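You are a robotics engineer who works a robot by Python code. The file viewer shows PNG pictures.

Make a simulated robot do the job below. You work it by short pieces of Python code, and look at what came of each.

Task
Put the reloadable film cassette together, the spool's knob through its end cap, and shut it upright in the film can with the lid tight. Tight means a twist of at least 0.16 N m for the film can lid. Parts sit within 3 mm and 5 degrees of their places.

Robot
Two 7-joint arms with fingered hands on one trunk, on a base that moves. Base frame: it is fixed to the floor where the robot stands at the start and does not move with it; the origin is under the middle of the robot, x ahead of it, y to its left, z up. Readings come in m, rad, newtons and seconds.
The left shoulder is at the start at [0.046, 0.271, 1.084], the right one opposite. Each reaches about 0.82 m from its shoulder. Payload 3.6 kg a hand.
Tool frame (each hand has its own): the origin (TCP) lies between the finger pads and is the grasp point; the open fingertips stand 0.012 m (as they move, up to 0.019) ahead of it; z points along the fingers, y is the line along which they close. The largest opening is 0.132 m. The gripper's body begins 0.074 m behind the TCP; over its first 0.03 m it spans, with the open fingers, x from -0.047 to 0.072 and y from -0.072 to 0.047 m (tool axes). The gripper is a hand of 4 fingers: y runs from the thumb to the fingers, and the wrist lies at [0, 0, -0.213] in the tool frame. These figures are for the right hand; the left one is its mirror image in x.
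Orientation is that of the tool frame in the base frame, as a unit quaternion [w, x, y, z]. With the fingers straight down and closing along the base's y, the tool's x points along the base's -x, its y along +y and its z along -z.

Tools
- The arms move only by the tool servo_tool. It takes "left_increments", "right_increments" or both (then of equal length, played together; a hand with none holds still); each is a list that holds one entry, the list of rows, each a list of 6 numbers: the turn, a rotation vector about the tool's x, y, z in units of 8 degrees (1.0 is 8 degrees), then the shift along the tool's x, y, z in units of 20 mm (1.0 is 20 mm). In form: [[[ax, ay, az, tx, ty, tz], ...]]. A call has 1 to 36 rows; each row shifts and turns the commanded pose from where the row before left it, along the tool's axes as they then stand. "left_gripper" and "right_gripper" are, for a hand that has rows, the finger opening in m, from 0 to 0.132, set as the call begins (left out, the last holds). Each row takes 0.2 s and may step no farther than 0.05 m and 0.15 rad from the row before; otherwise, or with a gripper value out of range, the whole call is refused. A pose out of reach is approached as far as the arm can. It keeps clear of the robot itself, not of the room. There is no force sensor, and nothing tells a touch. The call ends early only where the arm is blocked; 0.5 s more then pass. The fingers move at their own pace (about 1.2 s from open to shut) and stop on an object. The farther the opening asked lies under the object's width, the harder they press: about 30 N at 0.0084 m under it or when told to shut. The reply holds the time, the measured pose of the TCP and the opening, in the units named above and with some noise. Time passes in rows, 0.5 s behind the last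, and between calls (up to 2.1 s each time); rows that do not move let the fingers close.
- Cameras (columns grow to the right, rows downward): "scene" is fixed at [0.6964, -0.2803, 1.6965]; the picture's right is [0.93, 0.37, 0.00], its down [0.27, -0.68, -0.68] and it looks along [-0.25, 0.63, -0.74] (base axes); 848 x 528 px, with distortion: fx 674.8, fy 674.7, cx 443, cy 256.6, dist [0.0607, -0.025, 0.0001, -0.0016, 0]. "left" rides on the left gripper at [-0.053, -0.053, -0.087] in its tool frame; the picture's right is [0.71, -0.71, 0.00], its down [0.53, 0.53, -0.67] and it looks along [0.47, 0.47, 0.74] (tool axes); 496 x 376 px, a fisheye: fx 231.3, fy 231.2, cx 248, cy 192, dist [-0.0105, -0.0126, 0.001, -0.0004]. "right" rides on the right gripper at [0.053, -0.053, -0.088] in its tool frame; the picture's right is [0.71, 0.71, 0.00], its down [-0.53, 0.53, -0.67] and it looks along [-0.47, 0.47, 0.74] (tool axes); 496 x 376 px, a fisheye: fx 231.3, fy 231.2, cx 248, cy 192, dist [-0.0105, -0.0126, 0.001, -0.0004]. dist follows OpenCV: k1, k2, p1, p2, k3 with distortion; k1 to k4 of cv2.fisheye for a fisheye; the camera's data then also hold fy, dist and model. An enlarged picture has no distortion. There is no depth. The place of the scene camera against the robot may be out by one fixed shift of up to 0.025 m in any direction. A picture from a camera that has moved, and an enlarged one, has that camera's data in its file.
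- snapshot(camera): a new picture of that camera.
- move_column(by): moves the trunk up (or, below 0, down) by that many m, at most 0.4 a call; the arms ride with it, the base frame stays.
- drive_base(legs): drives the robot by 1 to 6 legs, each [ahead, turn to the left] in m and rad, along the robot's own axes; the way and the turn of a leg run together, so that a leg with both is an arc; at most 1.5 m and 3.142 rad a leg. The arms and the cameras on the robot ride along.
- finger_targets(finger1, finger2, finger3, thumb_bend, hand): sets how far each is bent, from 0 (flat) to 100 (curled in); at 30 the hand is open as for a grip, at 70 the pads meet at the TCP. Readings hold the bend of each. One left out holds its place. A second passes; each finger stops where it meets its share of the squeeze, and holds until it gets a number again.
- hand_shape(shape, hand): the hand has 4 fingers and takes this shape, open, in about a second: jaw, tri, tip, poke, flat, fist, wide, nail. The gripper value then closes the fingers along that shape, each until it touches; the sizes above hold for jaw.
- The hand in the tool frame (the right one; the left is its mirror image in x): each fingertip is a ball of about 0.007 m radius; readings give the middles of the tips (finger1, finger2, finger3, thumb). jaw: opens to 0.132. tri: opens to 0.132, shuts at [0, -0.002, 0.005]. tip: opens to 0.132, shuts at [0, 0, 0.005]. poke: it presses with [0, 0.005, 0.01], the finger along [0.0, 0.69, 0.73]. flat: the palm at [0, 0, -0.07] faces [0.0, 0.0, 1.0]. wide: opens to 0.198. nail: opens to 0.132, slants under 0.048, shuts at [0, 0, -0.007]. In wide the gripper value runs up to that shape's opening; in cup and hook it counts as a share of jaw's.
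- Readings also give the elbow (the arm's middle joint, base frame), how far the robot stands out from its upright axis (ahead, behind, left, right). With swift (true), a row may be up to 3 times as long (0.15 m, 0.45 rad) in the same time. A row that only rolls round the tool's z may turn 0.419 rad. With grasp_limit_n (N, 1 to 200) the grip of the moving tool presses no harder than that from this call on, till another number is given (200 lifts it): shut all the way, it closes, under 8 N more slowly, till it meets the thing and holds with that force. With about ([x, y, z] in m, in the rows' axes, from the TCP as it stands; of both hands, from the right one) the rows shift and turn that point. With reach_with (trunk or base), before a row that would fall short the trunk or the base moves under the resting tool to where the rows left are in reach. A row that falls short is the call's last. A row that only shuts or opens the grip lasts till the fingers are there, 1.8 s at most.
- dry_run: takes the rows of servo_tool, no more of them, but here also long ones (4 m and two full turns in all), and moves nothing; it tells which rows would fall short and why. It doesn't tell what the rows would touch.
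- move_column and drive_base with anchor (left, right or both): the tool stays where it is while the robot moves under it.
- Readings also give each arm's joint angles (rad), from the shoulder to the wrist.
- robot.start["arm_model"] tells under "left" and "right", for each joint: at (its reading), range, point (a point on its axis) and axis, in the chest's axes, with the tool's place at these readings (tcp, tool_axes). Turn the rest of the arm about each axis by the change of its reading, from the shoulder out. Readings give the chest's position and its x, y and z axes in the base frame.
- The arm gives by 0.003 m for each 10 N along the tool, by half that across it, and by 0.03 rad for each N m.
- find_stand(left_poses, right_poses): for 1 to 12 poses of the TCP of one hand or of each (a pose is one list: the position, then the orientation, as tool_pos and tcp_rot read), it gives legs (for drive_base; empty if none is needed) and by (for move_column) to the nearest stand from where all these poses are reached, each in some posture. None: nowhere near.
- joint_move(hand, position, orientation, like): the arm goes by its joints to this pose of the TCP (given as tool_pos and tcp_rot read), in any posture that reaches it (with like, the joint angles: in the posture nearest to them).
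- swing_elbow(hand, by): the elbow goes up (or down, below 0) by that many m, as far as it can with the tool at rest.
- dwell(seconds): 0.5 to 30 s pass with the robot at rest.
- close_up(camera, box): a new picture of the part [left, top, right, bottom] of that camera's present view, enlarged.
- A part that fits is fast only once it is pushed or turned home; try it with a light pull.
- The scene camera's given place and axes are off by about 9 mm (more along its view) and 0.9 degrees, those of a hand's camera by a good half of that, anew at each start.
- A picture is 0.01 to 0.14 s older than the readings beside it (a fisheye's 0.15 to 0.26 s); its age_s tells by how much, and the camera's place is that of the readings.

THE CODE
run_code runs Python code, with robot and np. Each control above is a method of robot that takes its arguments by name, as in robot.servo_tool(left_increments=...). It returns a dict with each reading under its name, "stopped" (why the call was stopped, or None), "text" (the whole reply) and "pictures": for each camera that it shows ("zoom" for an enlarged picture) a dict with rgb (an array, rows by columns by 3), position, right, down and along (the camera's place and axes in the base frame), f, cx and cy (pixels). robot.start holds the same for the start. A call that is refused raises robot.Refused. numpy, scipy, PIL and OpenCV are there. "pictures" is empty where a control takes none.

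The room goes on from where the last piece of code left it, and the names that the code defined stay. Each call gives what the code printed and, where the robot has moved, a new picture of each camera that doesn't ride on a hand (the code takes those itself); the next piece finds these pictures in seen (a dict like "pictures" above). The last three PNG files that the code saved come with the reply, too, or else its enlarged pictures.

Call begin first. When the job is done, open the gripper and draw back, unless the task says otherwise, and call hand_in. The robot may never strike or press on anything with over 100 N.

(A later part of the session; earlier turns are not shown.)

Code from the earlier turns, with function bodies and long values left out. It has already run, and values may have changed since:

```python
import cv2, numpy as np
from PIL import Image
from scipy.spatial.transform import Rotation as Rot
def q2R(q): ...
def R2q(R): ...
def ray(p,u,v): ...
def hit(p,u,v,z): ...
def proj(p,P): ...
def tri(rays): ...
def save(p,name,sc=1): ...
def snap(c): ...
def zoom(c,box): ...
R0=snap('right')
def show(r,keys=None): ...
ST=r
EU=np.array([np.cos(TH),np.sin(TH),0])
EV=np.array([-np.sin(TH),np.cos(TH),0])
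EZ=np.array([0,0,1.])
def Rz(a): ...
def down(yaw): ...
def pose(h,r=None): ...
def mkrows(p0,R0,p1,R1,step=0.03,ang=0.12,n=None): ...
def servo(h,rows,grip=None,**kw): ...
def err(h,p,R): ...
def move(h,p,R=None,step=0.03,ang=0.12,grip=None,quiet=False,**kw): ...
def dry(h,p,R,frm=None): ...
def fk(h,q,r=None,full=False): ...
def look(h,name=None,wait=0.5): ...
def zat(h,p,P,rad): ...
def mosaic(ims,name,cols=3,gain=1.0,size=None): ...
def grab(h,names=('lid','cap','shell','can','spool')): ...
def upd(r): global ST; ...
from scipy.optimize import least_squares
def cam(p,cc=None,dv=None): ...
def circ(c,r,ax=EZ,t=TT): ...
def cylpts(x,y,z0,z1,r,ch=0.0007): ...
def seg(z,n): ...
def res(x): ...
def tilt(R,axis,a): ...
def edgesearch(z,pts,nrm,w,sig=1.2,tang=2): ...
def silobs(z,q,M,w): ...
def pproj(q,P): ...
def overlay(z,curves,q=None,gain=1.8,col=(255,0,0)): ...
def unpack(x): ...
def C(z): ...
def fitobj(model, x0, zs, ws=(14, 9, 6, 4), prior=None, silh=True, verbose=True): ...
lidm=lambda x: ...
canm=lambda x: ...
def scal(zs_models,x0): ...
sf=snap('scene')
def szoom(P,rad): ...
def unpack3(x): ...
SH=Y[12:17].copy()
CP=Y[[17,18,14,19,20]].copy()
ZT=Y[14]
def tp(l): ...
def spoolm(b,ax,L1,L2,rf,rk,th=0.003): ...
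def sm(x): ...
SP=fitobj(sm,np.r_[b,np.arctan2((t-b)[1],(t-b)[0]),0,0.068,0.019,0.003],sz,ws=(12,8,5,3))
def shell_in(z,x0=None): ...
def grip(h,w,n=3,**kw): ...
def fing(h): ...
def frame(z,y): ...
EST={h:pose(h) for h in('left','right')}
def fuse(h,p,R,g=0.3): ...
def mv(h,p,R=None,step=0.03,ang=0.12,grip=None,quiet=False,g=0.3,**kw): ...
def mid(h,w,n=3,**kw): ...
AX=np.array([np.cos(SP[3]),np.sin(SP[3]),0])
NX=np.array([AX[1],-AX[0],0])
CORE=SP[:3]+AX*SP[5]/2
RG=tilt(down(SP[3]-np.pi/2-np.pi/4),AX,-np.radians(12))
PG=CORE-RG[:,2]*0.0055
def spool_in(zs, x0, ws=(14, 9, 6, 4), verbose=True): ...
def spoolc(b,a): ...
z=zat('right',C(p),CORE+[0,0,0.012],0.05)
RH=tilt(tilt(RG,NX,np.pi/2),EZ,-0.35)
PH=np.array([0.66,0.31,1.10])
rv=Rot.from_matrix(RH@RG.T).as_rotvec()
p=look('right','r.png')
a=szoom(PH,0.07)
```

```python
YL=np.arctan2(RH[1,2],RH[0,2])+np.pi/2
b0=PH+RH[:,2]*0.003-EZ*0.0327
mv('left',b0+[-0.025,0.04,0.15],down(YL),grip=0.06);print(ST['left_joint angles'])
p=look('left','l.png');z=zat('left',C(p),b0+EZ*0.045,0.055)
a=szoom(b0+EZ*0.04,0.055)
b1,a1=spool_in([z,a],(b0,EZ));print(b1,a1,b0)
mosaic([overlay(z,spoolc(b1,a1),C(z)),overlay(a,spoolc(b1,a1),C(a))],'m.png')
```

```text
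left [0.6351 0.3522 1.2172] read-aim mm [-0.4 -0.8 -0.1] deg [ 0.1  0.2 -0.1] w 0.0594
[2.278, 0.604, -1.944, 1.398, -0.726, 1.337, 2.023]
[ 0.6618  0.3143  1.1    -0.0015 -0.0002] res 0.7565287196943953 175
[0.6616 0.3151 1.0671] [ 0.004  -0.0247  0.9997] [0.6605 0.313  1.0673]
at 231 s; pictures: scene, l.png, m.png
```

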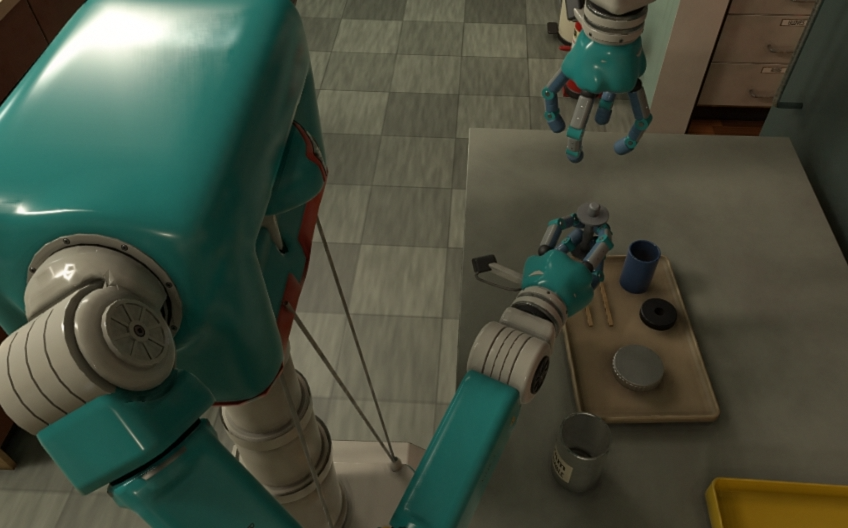

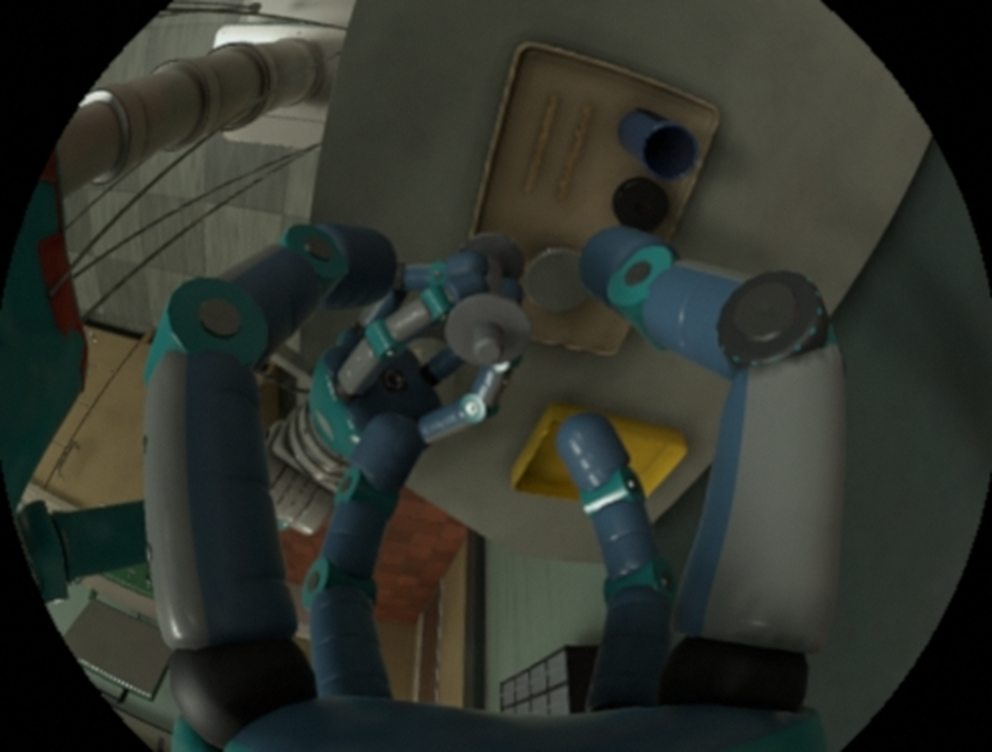

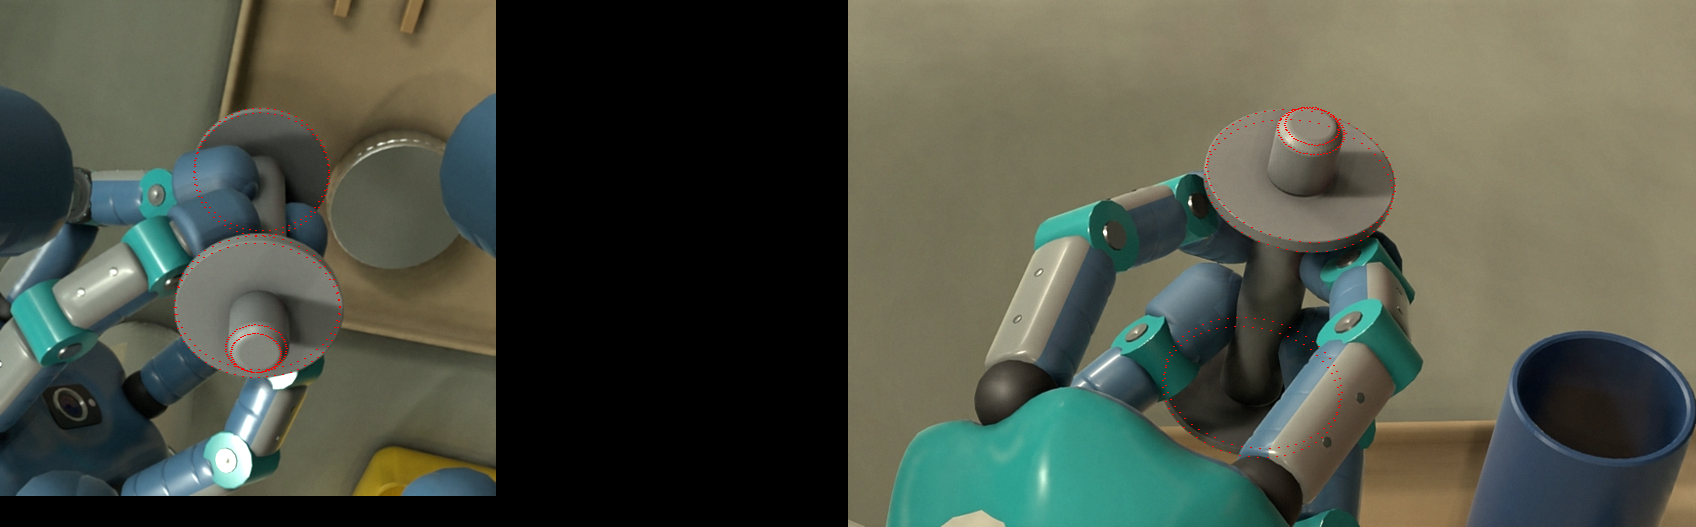

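```python
RL=frame(-a1,down(YL)[:,1]);PL=b1+a1*0.0785
mv('left',PL+a1*0.03,RL,grip=0.036,step=0.02)
mv('left',PL+a1*0.003,RL,step=0.008)
p=look('left');z=zat('left',C(p),b1+a1*0.06,0.04);a=szoom(b1+a1*0.06,0.045)
P,R=EST['left'];tips=np.array(ST['left_fingertips'])@R.T+P
b2,a2=spool_in([z],(b1,a1),ws=(10,6,4));print(b2,a2,'knob in tool',R.T@(b2+a2*0.0735-P))
mosaic([overlay(z,spoolc(b1,a1),C(z)),overlay(a,spoolc(b1,a1)+[circ(t,0.007,t-C(a)['position']) for t in tips],C(a))],'m.png')
```

```text
left [0.664  0.3102 1.1749] read-aim mm [ 1.9 -2.3 -0.6] deg [-0.1  0.2  0.3] w 0.0355
left [0.6611 0.3131 1.1479] read-aim mm [-0.9 -0.  -0.6] deg [ 0.1 -0.1  0. ] w 0.0363
[ 0.6603  0.3149  1.1017  0.0015 -0.    ] res 0.32326626405532055 83
[0.6601 0.3149 1.0687] [0.0048 0.0004 1.    ] knob in tool [-0.0014 -0.0014  0.0062]
at 234 s; pictures: scene, m.png
```

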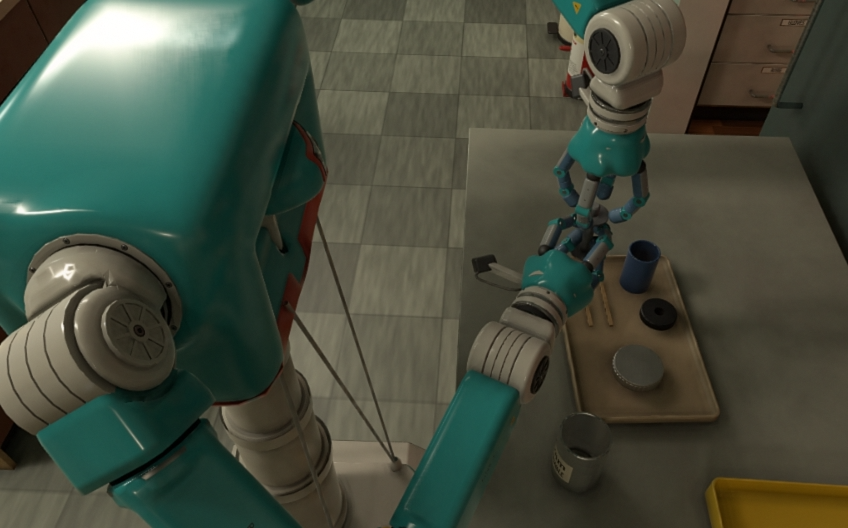

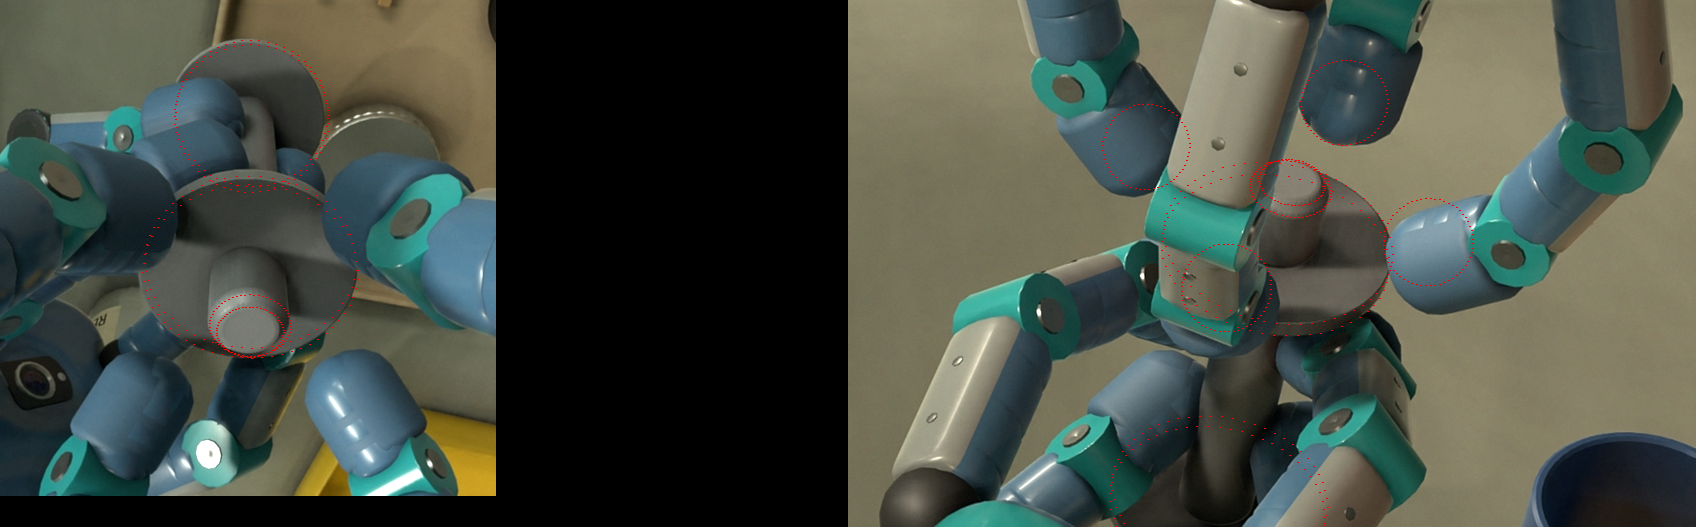

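```python
RL=frame(-(a1+EZ),down(YL)[:,1])
mv('left',PL+a1*0.0005+[-0.0004,0.0005,0],RL,step=0.003)
grip('left',0.0,6,grasp_limit_n=10);fing('left');fing('right')
p=look('left');z=zat('left',C(p),b1+a1*0.06,0.04);a=szoom(b1+a1*0.06,0.045)
mosaic([overlay(z,spoolc(b1,a1),C(z)),overlay(a,spoolc(b1,a1),C(a))],'m.png')
```

```text
left [0.6616 0.3124 1.1465] read-aim mm [ 0.  -1.3  0.5] deg [ 0.1 -0.1  0. ] w 0.0363
left jaw w 0.0081 [68.0, 68.0, 68.0, 67.0] [[-0.0104, 0.0, 0.006], [-0.0001, 0.0094, 0.0053], [0.0102, 0.0001, 0.0063], [-0.0003, -0.0115, 0.0047]]
right jaw w 0.0191 [66.0, 65.0, 65.0, 65.0] [[0.0138, 0.0004, 0.0052], [-0.0005, 0.016, 0.0044], [-0.0156, -0.0005, 0.0045], [0.0, -0.0139, 0.0051]]
at 238 s; pictures: scene, m.png
```

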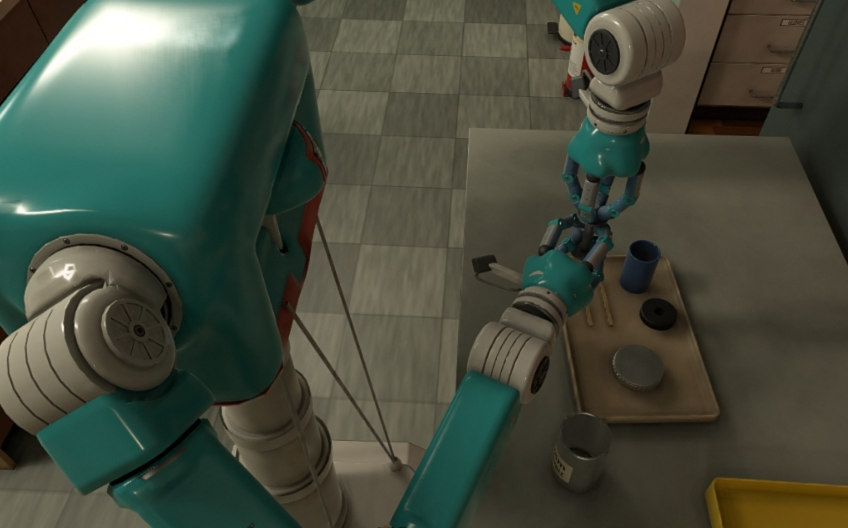

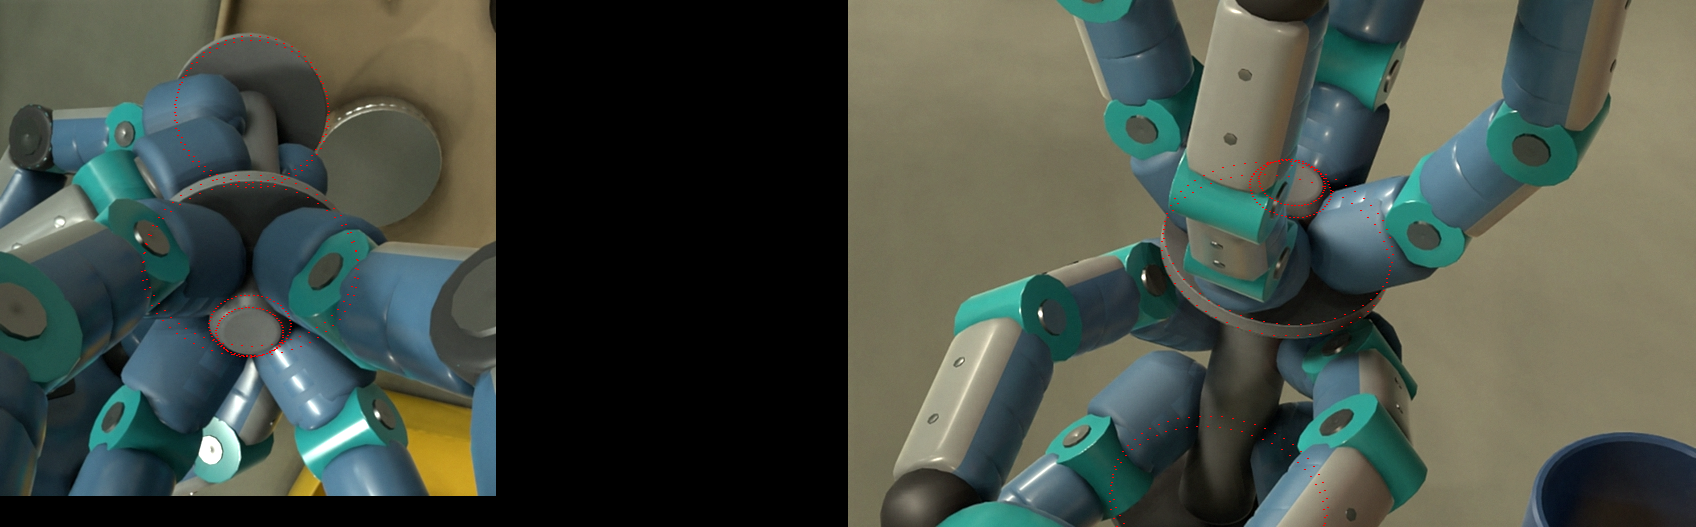

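```python
grip('right',0.034,4);fing('right');fing('left')
a=szoom(b1+a1*0.04,0.055)
P,R=EST['right']
mv('right',P-R[:,2]*0.03,R,step=0.006)
mv('right',P-R[:,2]*0.075,R,step=0.015,grip=0.06);print(ST['right_elbow'])
pr=look('right');zr=zat('right',C(pr),b1+a1*0.04,0.055)
p=look('left',wait=0);z=zat('left',C(p),b1+a1*0.05,0.045);a2_=szoom(b1+a1*0.04,0.055)
b2,a2=spool_in([z,zr,a2_],(b1,a1));P,R=EST['left'];print(b2,a2,R.T@(b2-P),R.T@a2)
mosaic([overlay(x,spoolc(b2,a2),C(x)) for x in (z,zr,a2_)],'m.png',size=496)
```

```text
right jaw w 0.0358 [60.0, 59.0, 59.0, 59.0] [[0.0236, -0.0001, 0.0041], [-0.0003, 0.0234, 0.0049], [-0.0242, 0.0003, 0.005], [-0.0001, -0.0245, 0.005]]
left jaw w 0.0081 [68.0, 68.0, 68.0, 67.0] [[-0.0101, -0.0004, 0.0057], [-0.0001, 0.0094, 0.0053], [0.0102, 0.0001, 0.0063], [-0.0003, -0.0115, 0.0047]]
right [0.6558 0.2817 1.1006] read-aim mm [0.6 1.5 0.8] deg [-0.1  0.   0.2] w 0.0358
right [0.6459 0.2343 1.1   ] read-aim mm [-1.9 -1.5  0.1] deg [-0.1  0.   0.2] w 0.0606
[0.5488, -0.2542, 1.0641]
[ 0.6622  0.3138  1.1004  0.0014 -0.0004] res 0.6810470335368854 254
[0.6618 0.3138 1.0674] [ 0.01   -0.0009  0.9999] [0.0005 0.0004 0.0787] [ 0.0062 -0.0131 -0.9999]
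at 244 s; pictures: scene
```

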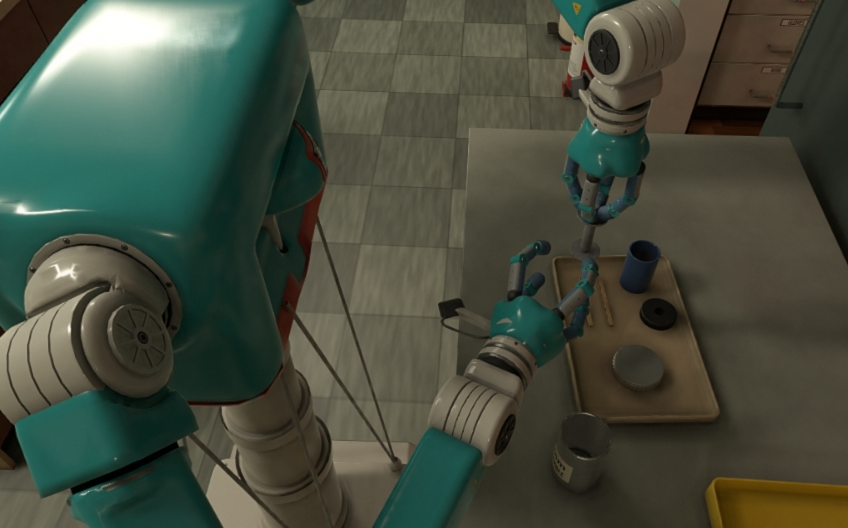

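```python
P,R=EST['left'];bT=R.T@(b2-P);aT=R.T@a2
def align(R,aT,target=EZ):
    a=R@aT;c=np.cross(a,target);return Rot.from_rotvec(c/np.linalg.norm(c)*np.arcsin(np.linalg.norm(c))).as_matrix()@R
RI=align(R,aT)
grip('right',0.132,1)
tgt=np.array([SH[0],SH[1],SH[3]+0.04])
mv('left',tgt-RI@bT+[0,0,0.03],RI,step=0.02)
tgt[2]=SH[3]+0.012
mv('left',tgt-RI@bT,RI,step=0.012);print(ST['left_joint angles'])
def views(P,rad,cams=('left','right','scene')):
    out=[]
    upd(robot.dwell(seconds=0.5))
    for h in cams:
        if h=='scene': out.append(szoom(P,rad))
        else: out.append(zat(h,C(look(h,wait=0)),P,rad))
    return out
def mos(ims,name='m.png',H=496):
    ims=[cv2.resize(i,(int(i.shape[1]*H/i.shape[0]),H),interpolation=cv2.INTER_AREA) for i in ims]
    M=np.hstack(ims)
    if M.shape[1]>1990: M=cv2.resize(M,(1990,int(H*1990/M.shape[1])),interpolation=cv2.INTER_AREA)
    Image.fromarray(M).save(name)
V=views(tgt+[0,0,0.0],0.07)
mos([overlay(z,spoolc(tgt,EZ)+[cylpts(*SH,0.0005)],C(z)) for z in V])
```

```text
left [0.7336 0.4293 1.1277] read-aim mm [-1.1 -0.7  0.8] deg [0.2 0.1 0. ] w 0.0078
left [0.7343 0.4303 1.0706] read-aim mm [-0.4  0.3  1.7] deg [-0.3 -0.   0. ] w 0.0078
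[1.888, 0.414, -2.011, 0.929, -0.855, 1.255, 1.745]
at 250 s; pictures: scene, m.png
```

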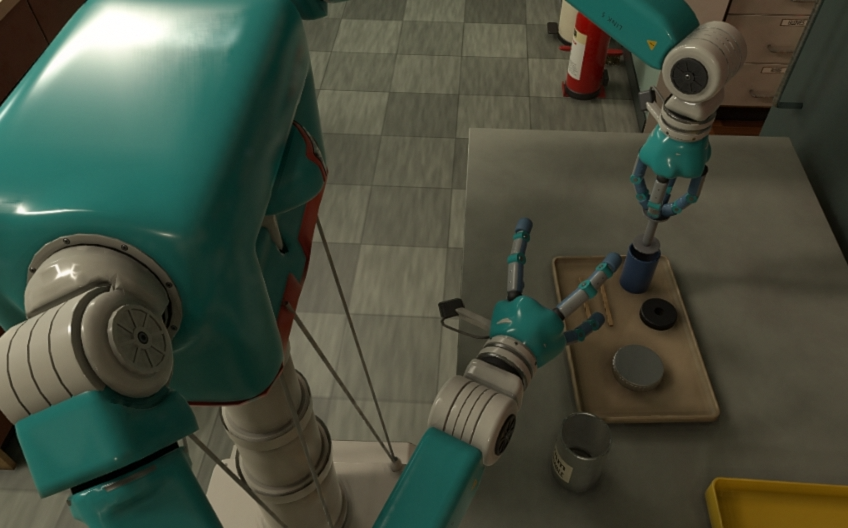

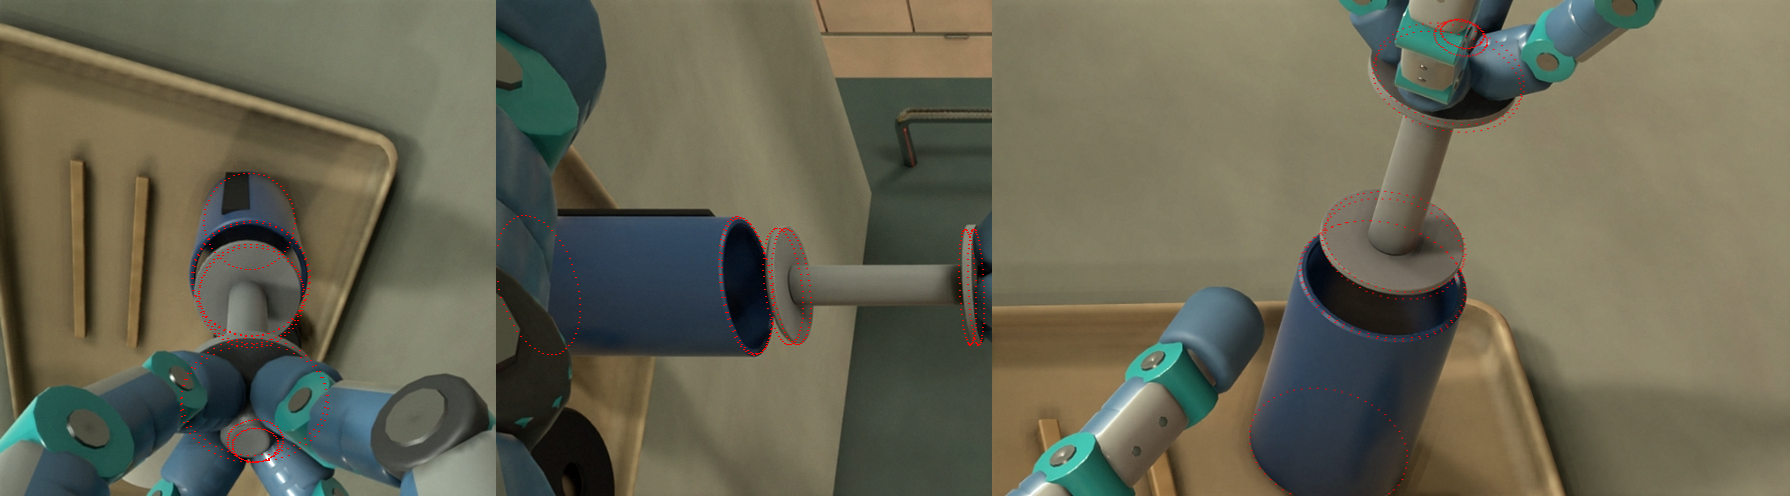

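```python
def reg(z,M,ws=(6,4,3)):
    # shift the picture's centre so that a known outline fits: takes out that view's pose error
    z=dict(z)
    for w in ws:
        q=C(z);_,k,e,nr=silobs(z,q,M,w);d=((e-pproj(q,M[k]))*nr).sum(1)
        o=least_squares(lambda o:nr@o-d,[0,0],loss='cauchy',f_scale=0.7).x
        z['cx']+=o[0];z['cy']+=o[1]
    return z
def measure_spool(tgt):
    V=views(tgt+[0,0,0.005],0.07)
    V2=[reg(z,cylpts(*SH,0.0005)) for z in V];print([(round(a['cx']-b['cx'],1),round(a['cy']-b['cy'],1)) for a,b in zip(V2,V)])
    b,a=spool_in(V2,(tgt,EZ),ws=(6,4,3));print('offset mm',(b-tgt)*1000,'axis',a)
    mos([overlay(z,spoolc(b,a)+[cylpts(*SH,0.0005)],C(z)) for z in V2]);return b,a
tgt[2]=SH[3]+0.003
mv('left',tgt-RI@bT,RI,step=0.005,g=0.1)
b,a=measure_spool(tgt)
```

```text
left [0.7349 0.4305 1.0613] read-aim mm [0.2 0.5 1.4] deg [-0.2  0.2  0. ] w 0.0076
[(np.float64(-1.6), np.float64(-0.4)), (np.float64(-0.3), np.float64(1.1)), (np.float64(1.0), np.float64(-0.7))]
[0.7355 0.4313 1.0149 0.001  0.0001] res 0.57051038892535 253
offset mm [-0.2315  0.2969  0.7549] axis [-0.0015  0.0162  0.9999]
at 251 s; pictures: scene, m.png
```

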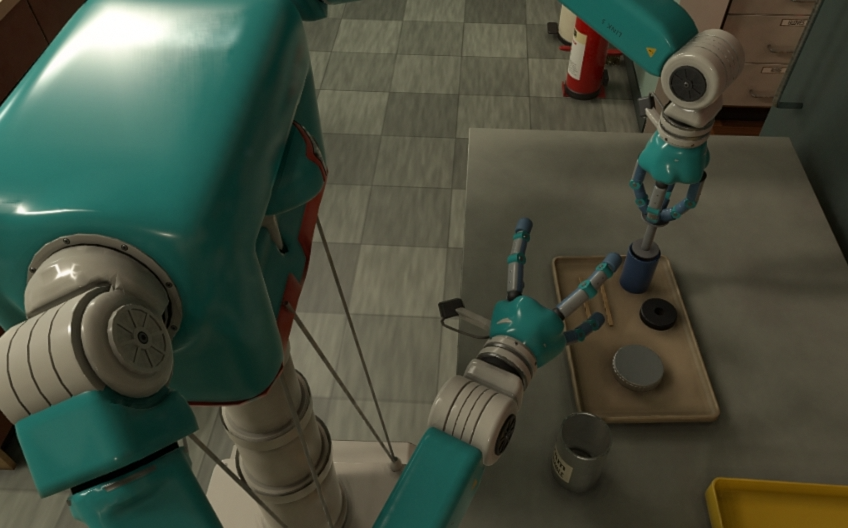

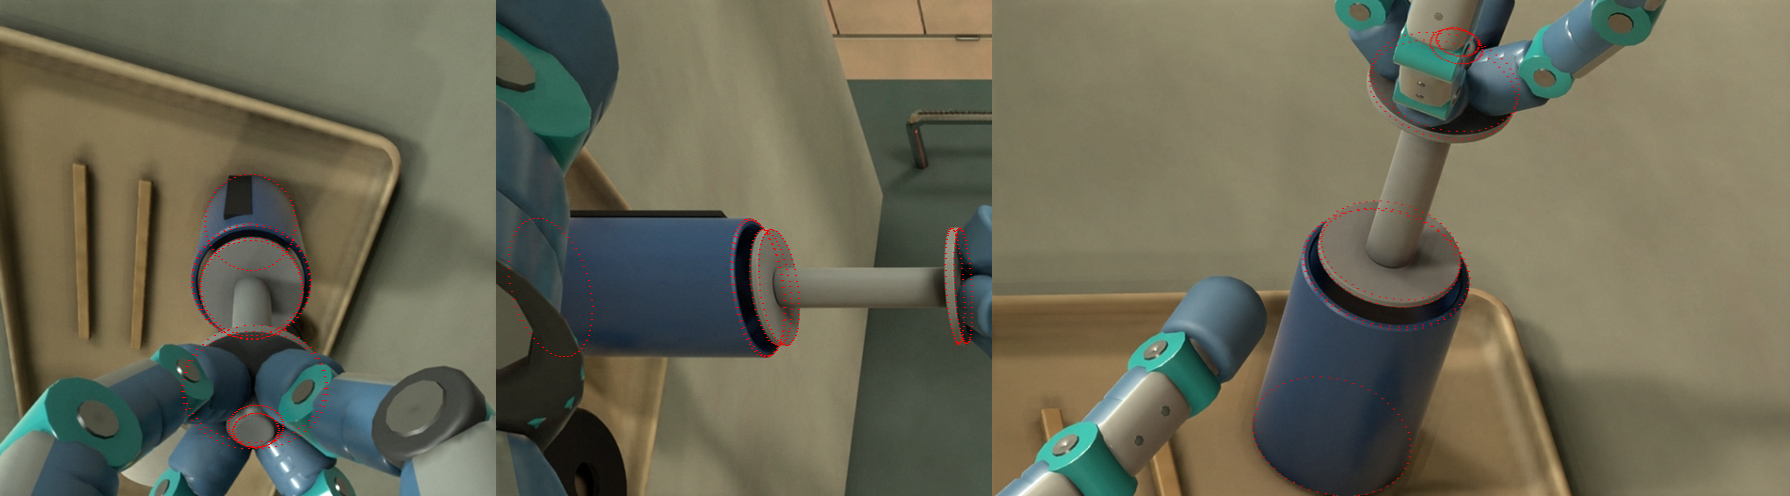

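```python
P,R=EST['left'];bT=R.T@(b-P);aT=R.T@((a+EZ*0.4)/np.linalg.norm(a+EZ*0.4));RI=align(R,aT)
tgt[2]=SH[3]+0.002;mv('left',tgt-RI@bT,RI,step=0.003,g=0.1)
tgt[2]=SH[3]-0.010;mv('left',tgt-RI@bT,RI,step=0.003,g=0.1)
tgt[2]=SH[3]-0.059;mv('left',tgt-RI@bT,RI,step=0.005,g=0.1)
V=views(np.r_[SH[:2],SH[3]-0.005],0.05)
mos([overlay(z,spoolc(tgt,EZ)[1:]+[cylpts(*SH,0.0005)],C(z)) for z in V])
```

```text
left [0.736  0.4293 1.058 ] read-aim mm [ 0.9  0.4 -0.3] deg [0.1 0.  0. ] w 0.0082
left [0.7361 0.4292 1.0465] read-aim mm [1.  0.3 0.2] deg [ 0.1 -0.1  0.1] w 0.0076
left [0.7366 0.4288 0.9979] read-aim mm [ 1.5 -0.1  0.6] deg [ 0.1 -0.1  0.1] w 0.0079
at 256 s; pictures: scene, m.png
```

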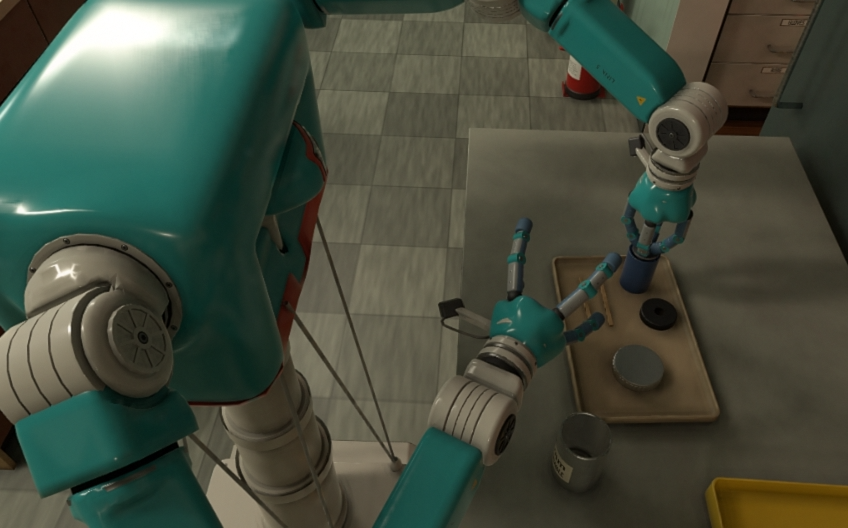

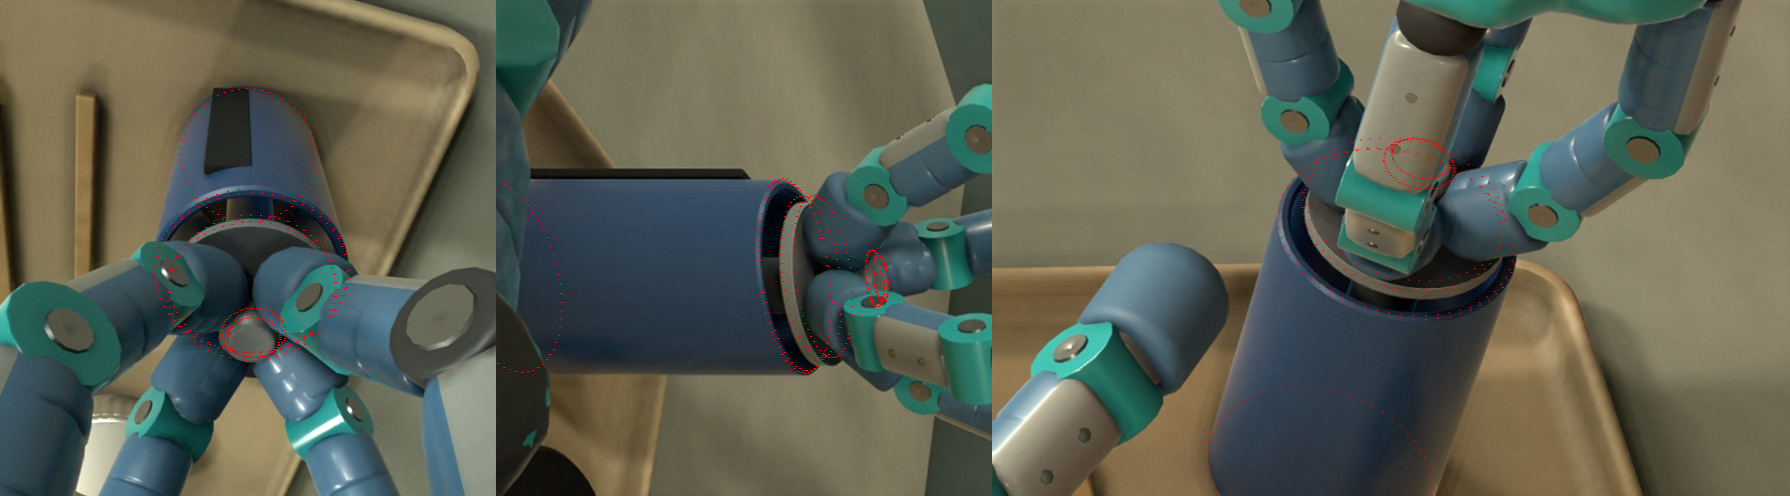

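```python
P,R=EST['left']
mv('left',P+[-0.0007,0.0003,-0.001],R,g=0.05)
P,R=EST['left'];mv('left',P+[0,0,-0.007],R,step=0.002,g=0.05)
V0=views(np.r_[SH[:2],SH[3]-0.005],0.05,('right',))
grip('left',0.017,3);fing('left')
P,R=EST['left'];mv('left',P+[0,0,0.008],R,step=0.003);mv('left',P+[0,0,0.04],R,step=0.012,grip=0.07)
V=views(np.r_[SH[:2],SH[3]-0.005],0.045)
mos([overlay(z,[cylpts(*SH,0.0005)],C(z)) for z in V0+V])
def knobm(c,rk=0.006): return np.vstack([circ(c,rk-0.0013),circ(np.array(c)-[0,0,0.0014],rk)])
```

```text
left [0.7358 0.4275 0.9968] read-aim mm [ 1.3 -1.7  0.5] deg [ 0.1 -0.1  0.1] w 0.0078
left [0.7357 0.4299 0.9902] read-aim mm [1.1 0.8 0.9] deg [0.  0.1 0.1] w 0.0074
left jaw w 0.0168 [65.0, 65.0, 65.0, 65.0] [[-0.0162, -0.0003, 0.005], [-0.0003, 0.0156, 0.0053], [0.0153, -0.0001, 0.0049], [0.0002, -0.015, 0.0054]]
left [0.7348 0.4289 0.9973] read-aim mm [ 0.2 -0.2 -0.1] deg [-0.  -0.1  0.1] w 0.0166
left [0.7364 0.4291 1.031 ] read-aim mm [ 1.8 -0.   1.6] deg [0.  0.1 0.1] w 0.0696
at 263 s; pictures: scene, m.png
```

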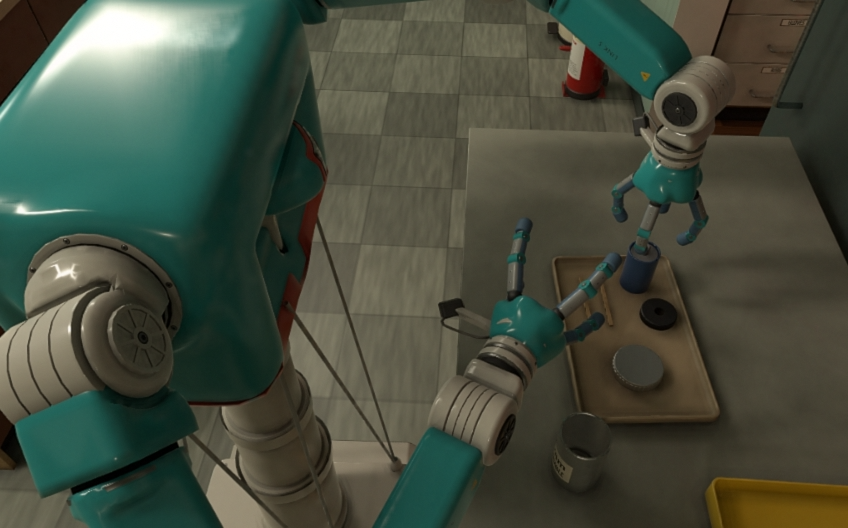

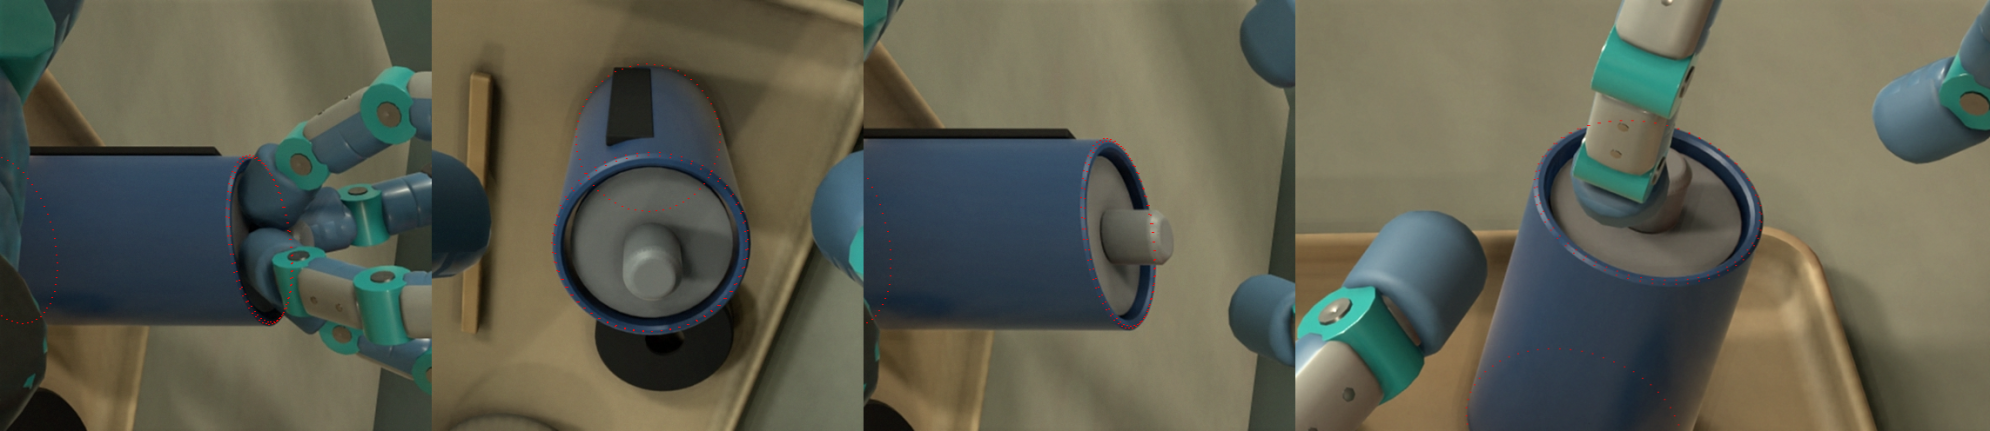

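```python
V2=[reg(z,cylpts(*SH,0.0005)) for z in V[:2]]
KN=fitobj(lambda x:[(knobm(x[:3],x[3]),'sil')],[SH[0],SH[1],0.990,0.006],V2,ws=(8,5,3));print('knob',KN,KN[:2]-SH[:2],KN[2]-SH[3])
FL=fitobj(lambda x:[(circ(x[:3],0.0184),'ring')],[SH[0],SH[1],0.976],V2,ws=(5,3));print('flange',FL[:2]-SH[:2],FL[2]-SH[3])
ims=[overlay(z,[knobm(KN[:3],KN[3]),circ(FL,0.0184)],C(z)) for z in V2]
YC=np.arctan2(SH[1]-CP[1],SH[0]-CP[0])-np.pi/4;RC=down(YC)
PC=np.array([CP[0],CP[1],ZT+0.008+0.005])
print(dry('left',PC,RC))
mv('left',[CP[0],CP[1],1.03],RC,grip=0.066)
mv('left',PC+[0,0,0.05],RC,step=0.015);print(ST['left_joint angles'])
V=views(np.r_[CP[:2],0.915],0.06,('left','scene'))
print(fitobj(lambda x:[(cylpts(x[0],x[1],*CP[2:],0.001),'sil')],CP[:2],V[:1]),CP)
tipring=circ([CP[0],CP[1],0.915],0.048)
mos(ims+[overlay(z,[cylpts(*CP,0.001),tipring],C(z)) for z in V])
```

```text
[0.7352 0.4303 0.9891 0.0059] res 0.7760391636786746 91
knob [0.7352 0.4303 0.9891 0.0059] [-0.0006 -0.0002] 0.010908537887527436
[0.7359 0.4308 0.9756] res 0.8546314751232771 105
flange [0.0001 0.0003] -0.0025996878459924044
left hand would fall short: row 9, 10, 11 (row 9: the arm is stretched; short by 0.01 m and 0.105 rad; the last pose is in reach with the trunk moved by -0.1 m; with reach_with the robot looks for a place from which the rows are in reach)
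left fingertips at the last pose, as now bent (base frame): [[0.781, 0.42, 0.914], [0.737, 0.383, 0.914], [0.774, 0.339, 0.914], [0.819, 0.376, 0.913]]
NOTE: ['left hand out of reach, approached as far as the arm can: row 13 (row 13: the arm is stretched; short by 0.004 m and 0.052 rad)']
left [0.772  0.3811 1.0308] read-aim mm [-6.3  1.8  0.8] deg [-0.4 -0.2  5.3] w 0.0666
NOTE: ['left hand out of reach, approached as far as the arm can: row 2 (row 2: the arm is stretched; short by 0.013 m and 0.017 rad)']
left [0.7723 0.3824 1.0199] read-aim mm [-6.   3.1 49.9] deg [-0.5  0.   4.3] w 0.0666
[1.677, 0.031, -1.834, 0.251, -0.998, 1.443, 0.152]
[0.7792 0.38  ] res 0.28430524758656023 50
[0.7792 0.38  ] [0.7783 0.3793 0.907  0.918  0.0255]
at 267 s; pictures: scene, m.png
```

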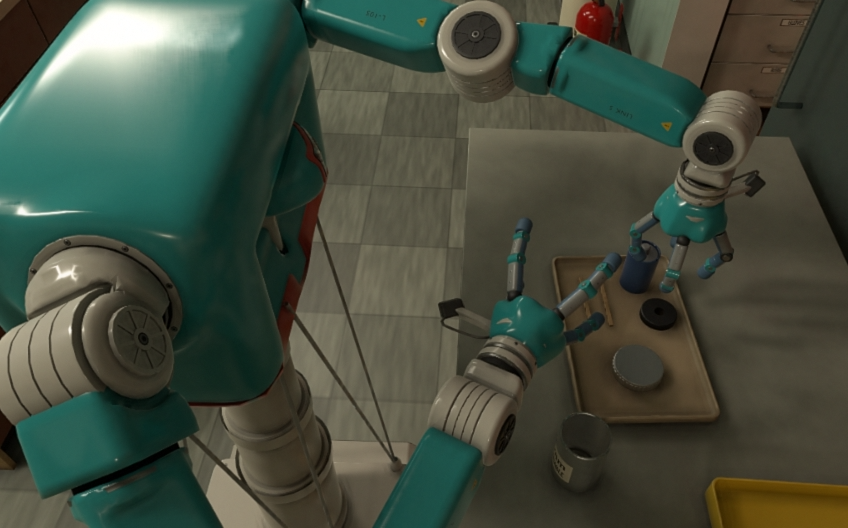

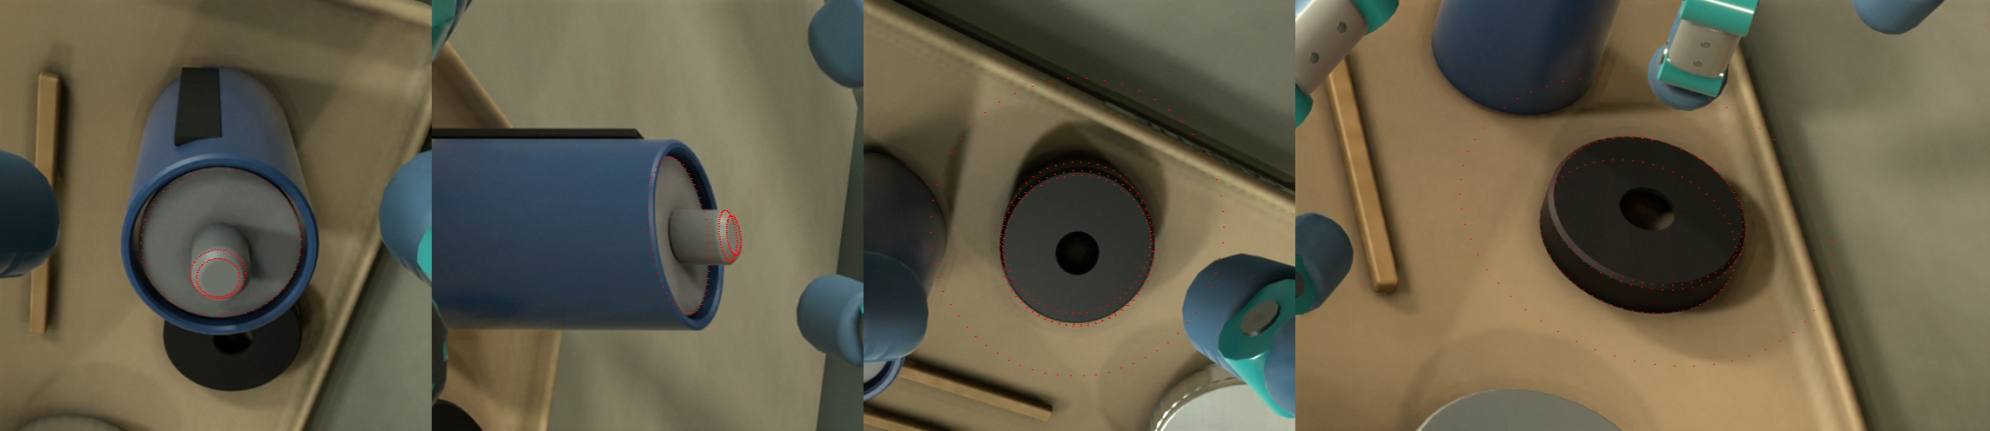

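```python
mv('left',[0.755,0.385,1.05],RC)
r=upd(robot.move_column(by=-0.1,anchor='both'));print(r['chest position'],r['left_joint angles'],r['right_elbow'],r['left_elbow'])
EST={h:pose(h) for h in('left','right')}
YC=np.radians(77);RC=down(YC)
t=dry('left',PC,RC);print(t)
if t.startswith('every'):
    mv('left',[CP[0],CP[1],1.02],RC,grip=0.06,g=0.5)
    mv('left',PC+[0,0,0.04],RC,step=0.015,g=0.4);print(ST['left_joint angles'])
    V=views(np.r_[CP[:2],0.915],0.06,('left','scene'))
    print(fitobj(lambda x:[(cylpts(x[0],x[1],*CP[2:],0.001),'sil')],CP[:2],V[:1]),CP)
    rings=[circ(np.r_[CP[:2],0.915]+RC@np.array(t_)*0.0365,0.0085) for t_ in([1,0,0],[-1,0,0],[0,1,0],[0,-1,0])]
    mos([overlay(z,[cylpts(*CP,0.001)]+rings,C(z)) for z in V],H=700)
```

```text
left [0.7541 0.3847 1.0496] read-aim mm [-0.9 -0.3 -0.4] deg [ 0.2 -0.1  0.2] w 0.0666
[0.2274, 0.1473, 1.1465] [1.922, 0.297, -1.707, 0.648, -1.037, 1.559, 0.265] [0.5795, -0.2366, 0.9848] [0.4728, 0.4588, 1.2524]
left hand would fall short: row 3 (row 3: the arm would meet the robot's body; short by 0.013 m and 0.017 rad; the last pose is in reach with the trunk moved by -0.05 m; with reach_with the robot looks for a place from which the rows are in reach)
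left fingertips at the last pose, as now bent (base frame): [[0.788, 0.419, 0.915], [0.74, 0.389, 0.914], [0.77, 0.341, 0.914], [0.818, 0.37, 0.914]]
at 270 s; pictures: scene
```

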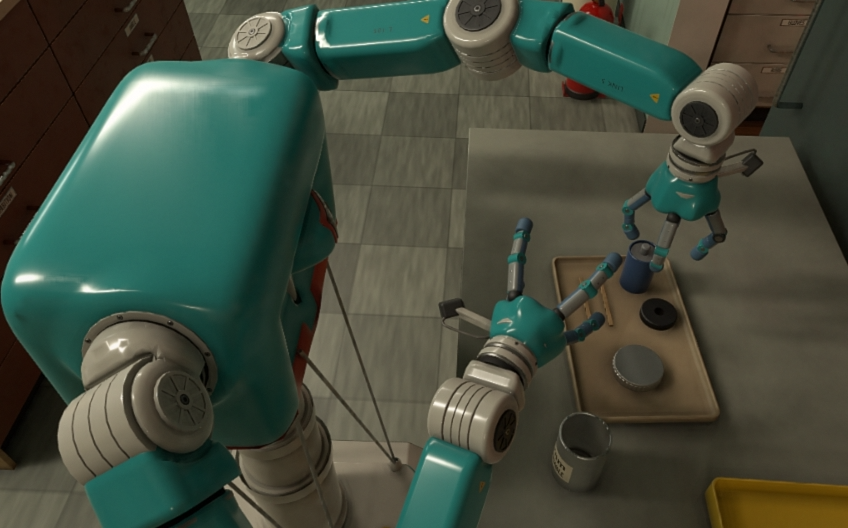

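```python
r=upd(robot.swing_elbow(hand='right',by=0.12));print(r['right_elbow'])
r=upd(robot.move_column(by=-0.07,anchor='both'));print(r['chest position'],r['chest axes'][0],r['left_joint angles'],r['right_elbow'],r['left_elbow'],r['stands out'])
EST={h:pose(h) for h in('left','right')}
print(dry('left',PC,RC))
q=C(sf)
for z in(0.0,0.1,0.2): print(z,[round(float(hit(q,u,v,z)@EU),3) for u,v in [(428,470),(410,443),(420,520)]])
print('table edge',[round(float(hit(q,u,v,0.903)@EU),3) for u,v in [(470,128),(450,527)]],[round(float(hit(q,u,v,0.903)@EV),3) for u,v in [(470,128),(450,527)]])
R0['hand']='right'
for z in(0.0,0.05,0.1): print('shelf',z,[round(float(hit(C(R0),u/2,v/2,z)@EU),3) for u,v in [(425,140),(655,250)]])
print('corner',hit(C(R0),335/2,268/2,0.903),np.array(r['robot x, y, heading'][:2])@EU[:2])
a=zoom('scene',[340,400,500,528])
```

```text
[0.6121, -0.266, 1.0978]
[0.2328, 0.1499, 1.0776] [0.9445, 0.3227, -0.0615] [2.047, 0.274, -1.682, 0.492, -1.011, 1.712, 0.199] [0.6266, -0.2655, 1.0977] [0.4702, 0.4415, 1.2088] [0.683, 0.257, 0.347, 0.581]
every row is in reach
left fingertips at the last pose, as now bent (base frame): [[0.788, 0.418, 0.914], [0.74, 0.388, 0.914], [0.77, 0.34, 0.914], [0.818, 0.37, 0.914]]
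0.0 [0.502, 0.449, 0.49]
0.1 [0.506, 0.456, 0.495]
0.2 [0.51, 0.464, 0.5]
table edge [0.581, 0.57] [0.55, -0.202]
shelf 0.0 [0.599, 0.587]
shelf 0.05 [0.586, 0.575]
shelf 0.1 [0.574, 0.563]
corner [ 0.5946 -0.0564  0.903 ] 0.25364267019947995
at 273 s; pictures: scene, 470_zoom.png
```

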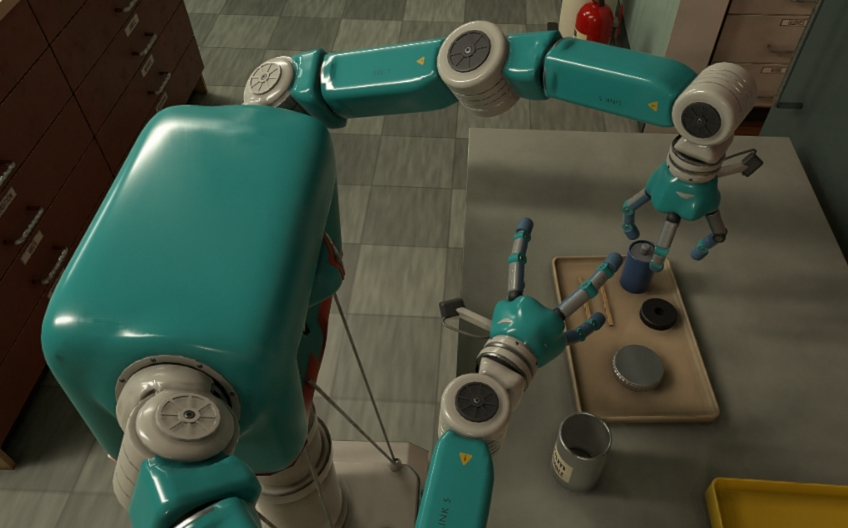

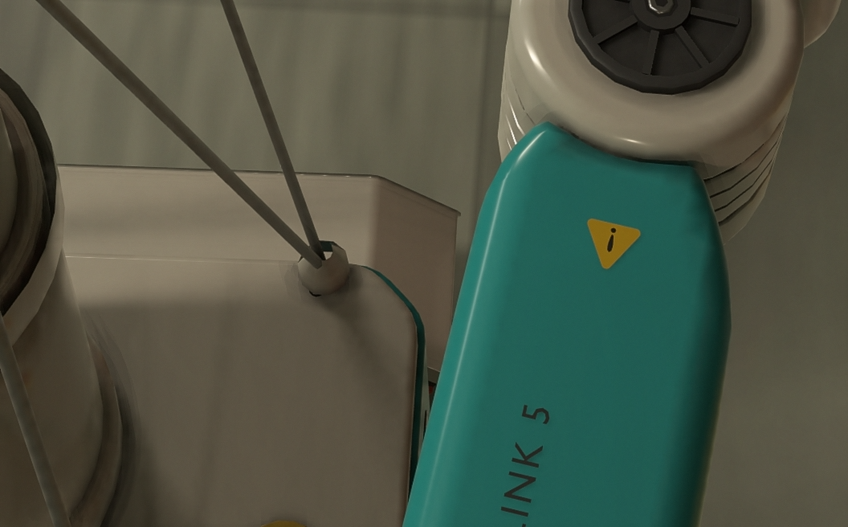

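```python
r=upd(robot.drive_base(legs=[[0.025,0]],anchor='both'));print(r['robot x, y, heading'],r['left_joint angles'],r['right_elbow'])
EST={h:pose(h) for h in('left','right')}
t=dry('left',PC,RC);print(t)
if t.startswith('every'):
    mv('left',[CP[0],CP[1],1.02],RC,grip=0.06,g=0.5)
    mv('left',PC+[0,0,0.04],RC,step=0.015,g=0.4);print(ST['left_joint angles'])
    V=views(np.r_[CP[:2],0.915],0.06,('left','scene'))
    print(fitobj(lambda x:[(cylpts(x[0],x[1],*CP[2:],0.001),'sil')],CP[:2],V[:1]),CP)
    rings=[circ(np.r_[CP[:2],0.915]+RC@np.array(t_)*0.0365,0.0085) for t_ in([1,0,0],[-1,0,0],[0,1,0],[0,-1,0])]
    mos([overlay(z,[cylpts(*CP,0.001)]+rings,C(z)) for z in V],H=700)
```

```text
[0.2393, 0.1519, 0.335] [2.072, 0.417, -1.669, 0.817, -1.0, 1.63, 0.361] [0.6449, -0.2646, 1.0958]
every row is in reach
left fingertips at the last pose, as now bent (base frame): [[0.787, 0.418, 0.915], [0.739, 0.388, 0.914], [0.769, 0.34, 0.914], [0.817, 0.37, 0.914]]
left [0.7779 0.3784 1.0184] read-aim mm [-0.4 -0.9 -1.6] deg [0.1 0.2 0.1] w 0.0599
left [0.7772 0.3786 0.9619] read-aim mm [-1.1 -0.7  1.9] deg [0.2 0.1 0.1] w 0.0603
[1.93, 0.318, -1.686, 0.747, -1.068, 1.513, 0.204]
[0.7794 0.3806] res 0.42544074344487814 51
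[0.7794 0.3806] [0.7783 0.3793 0.907  0.918  0.0255]
at 277 s; pictures: scene, m.png
```

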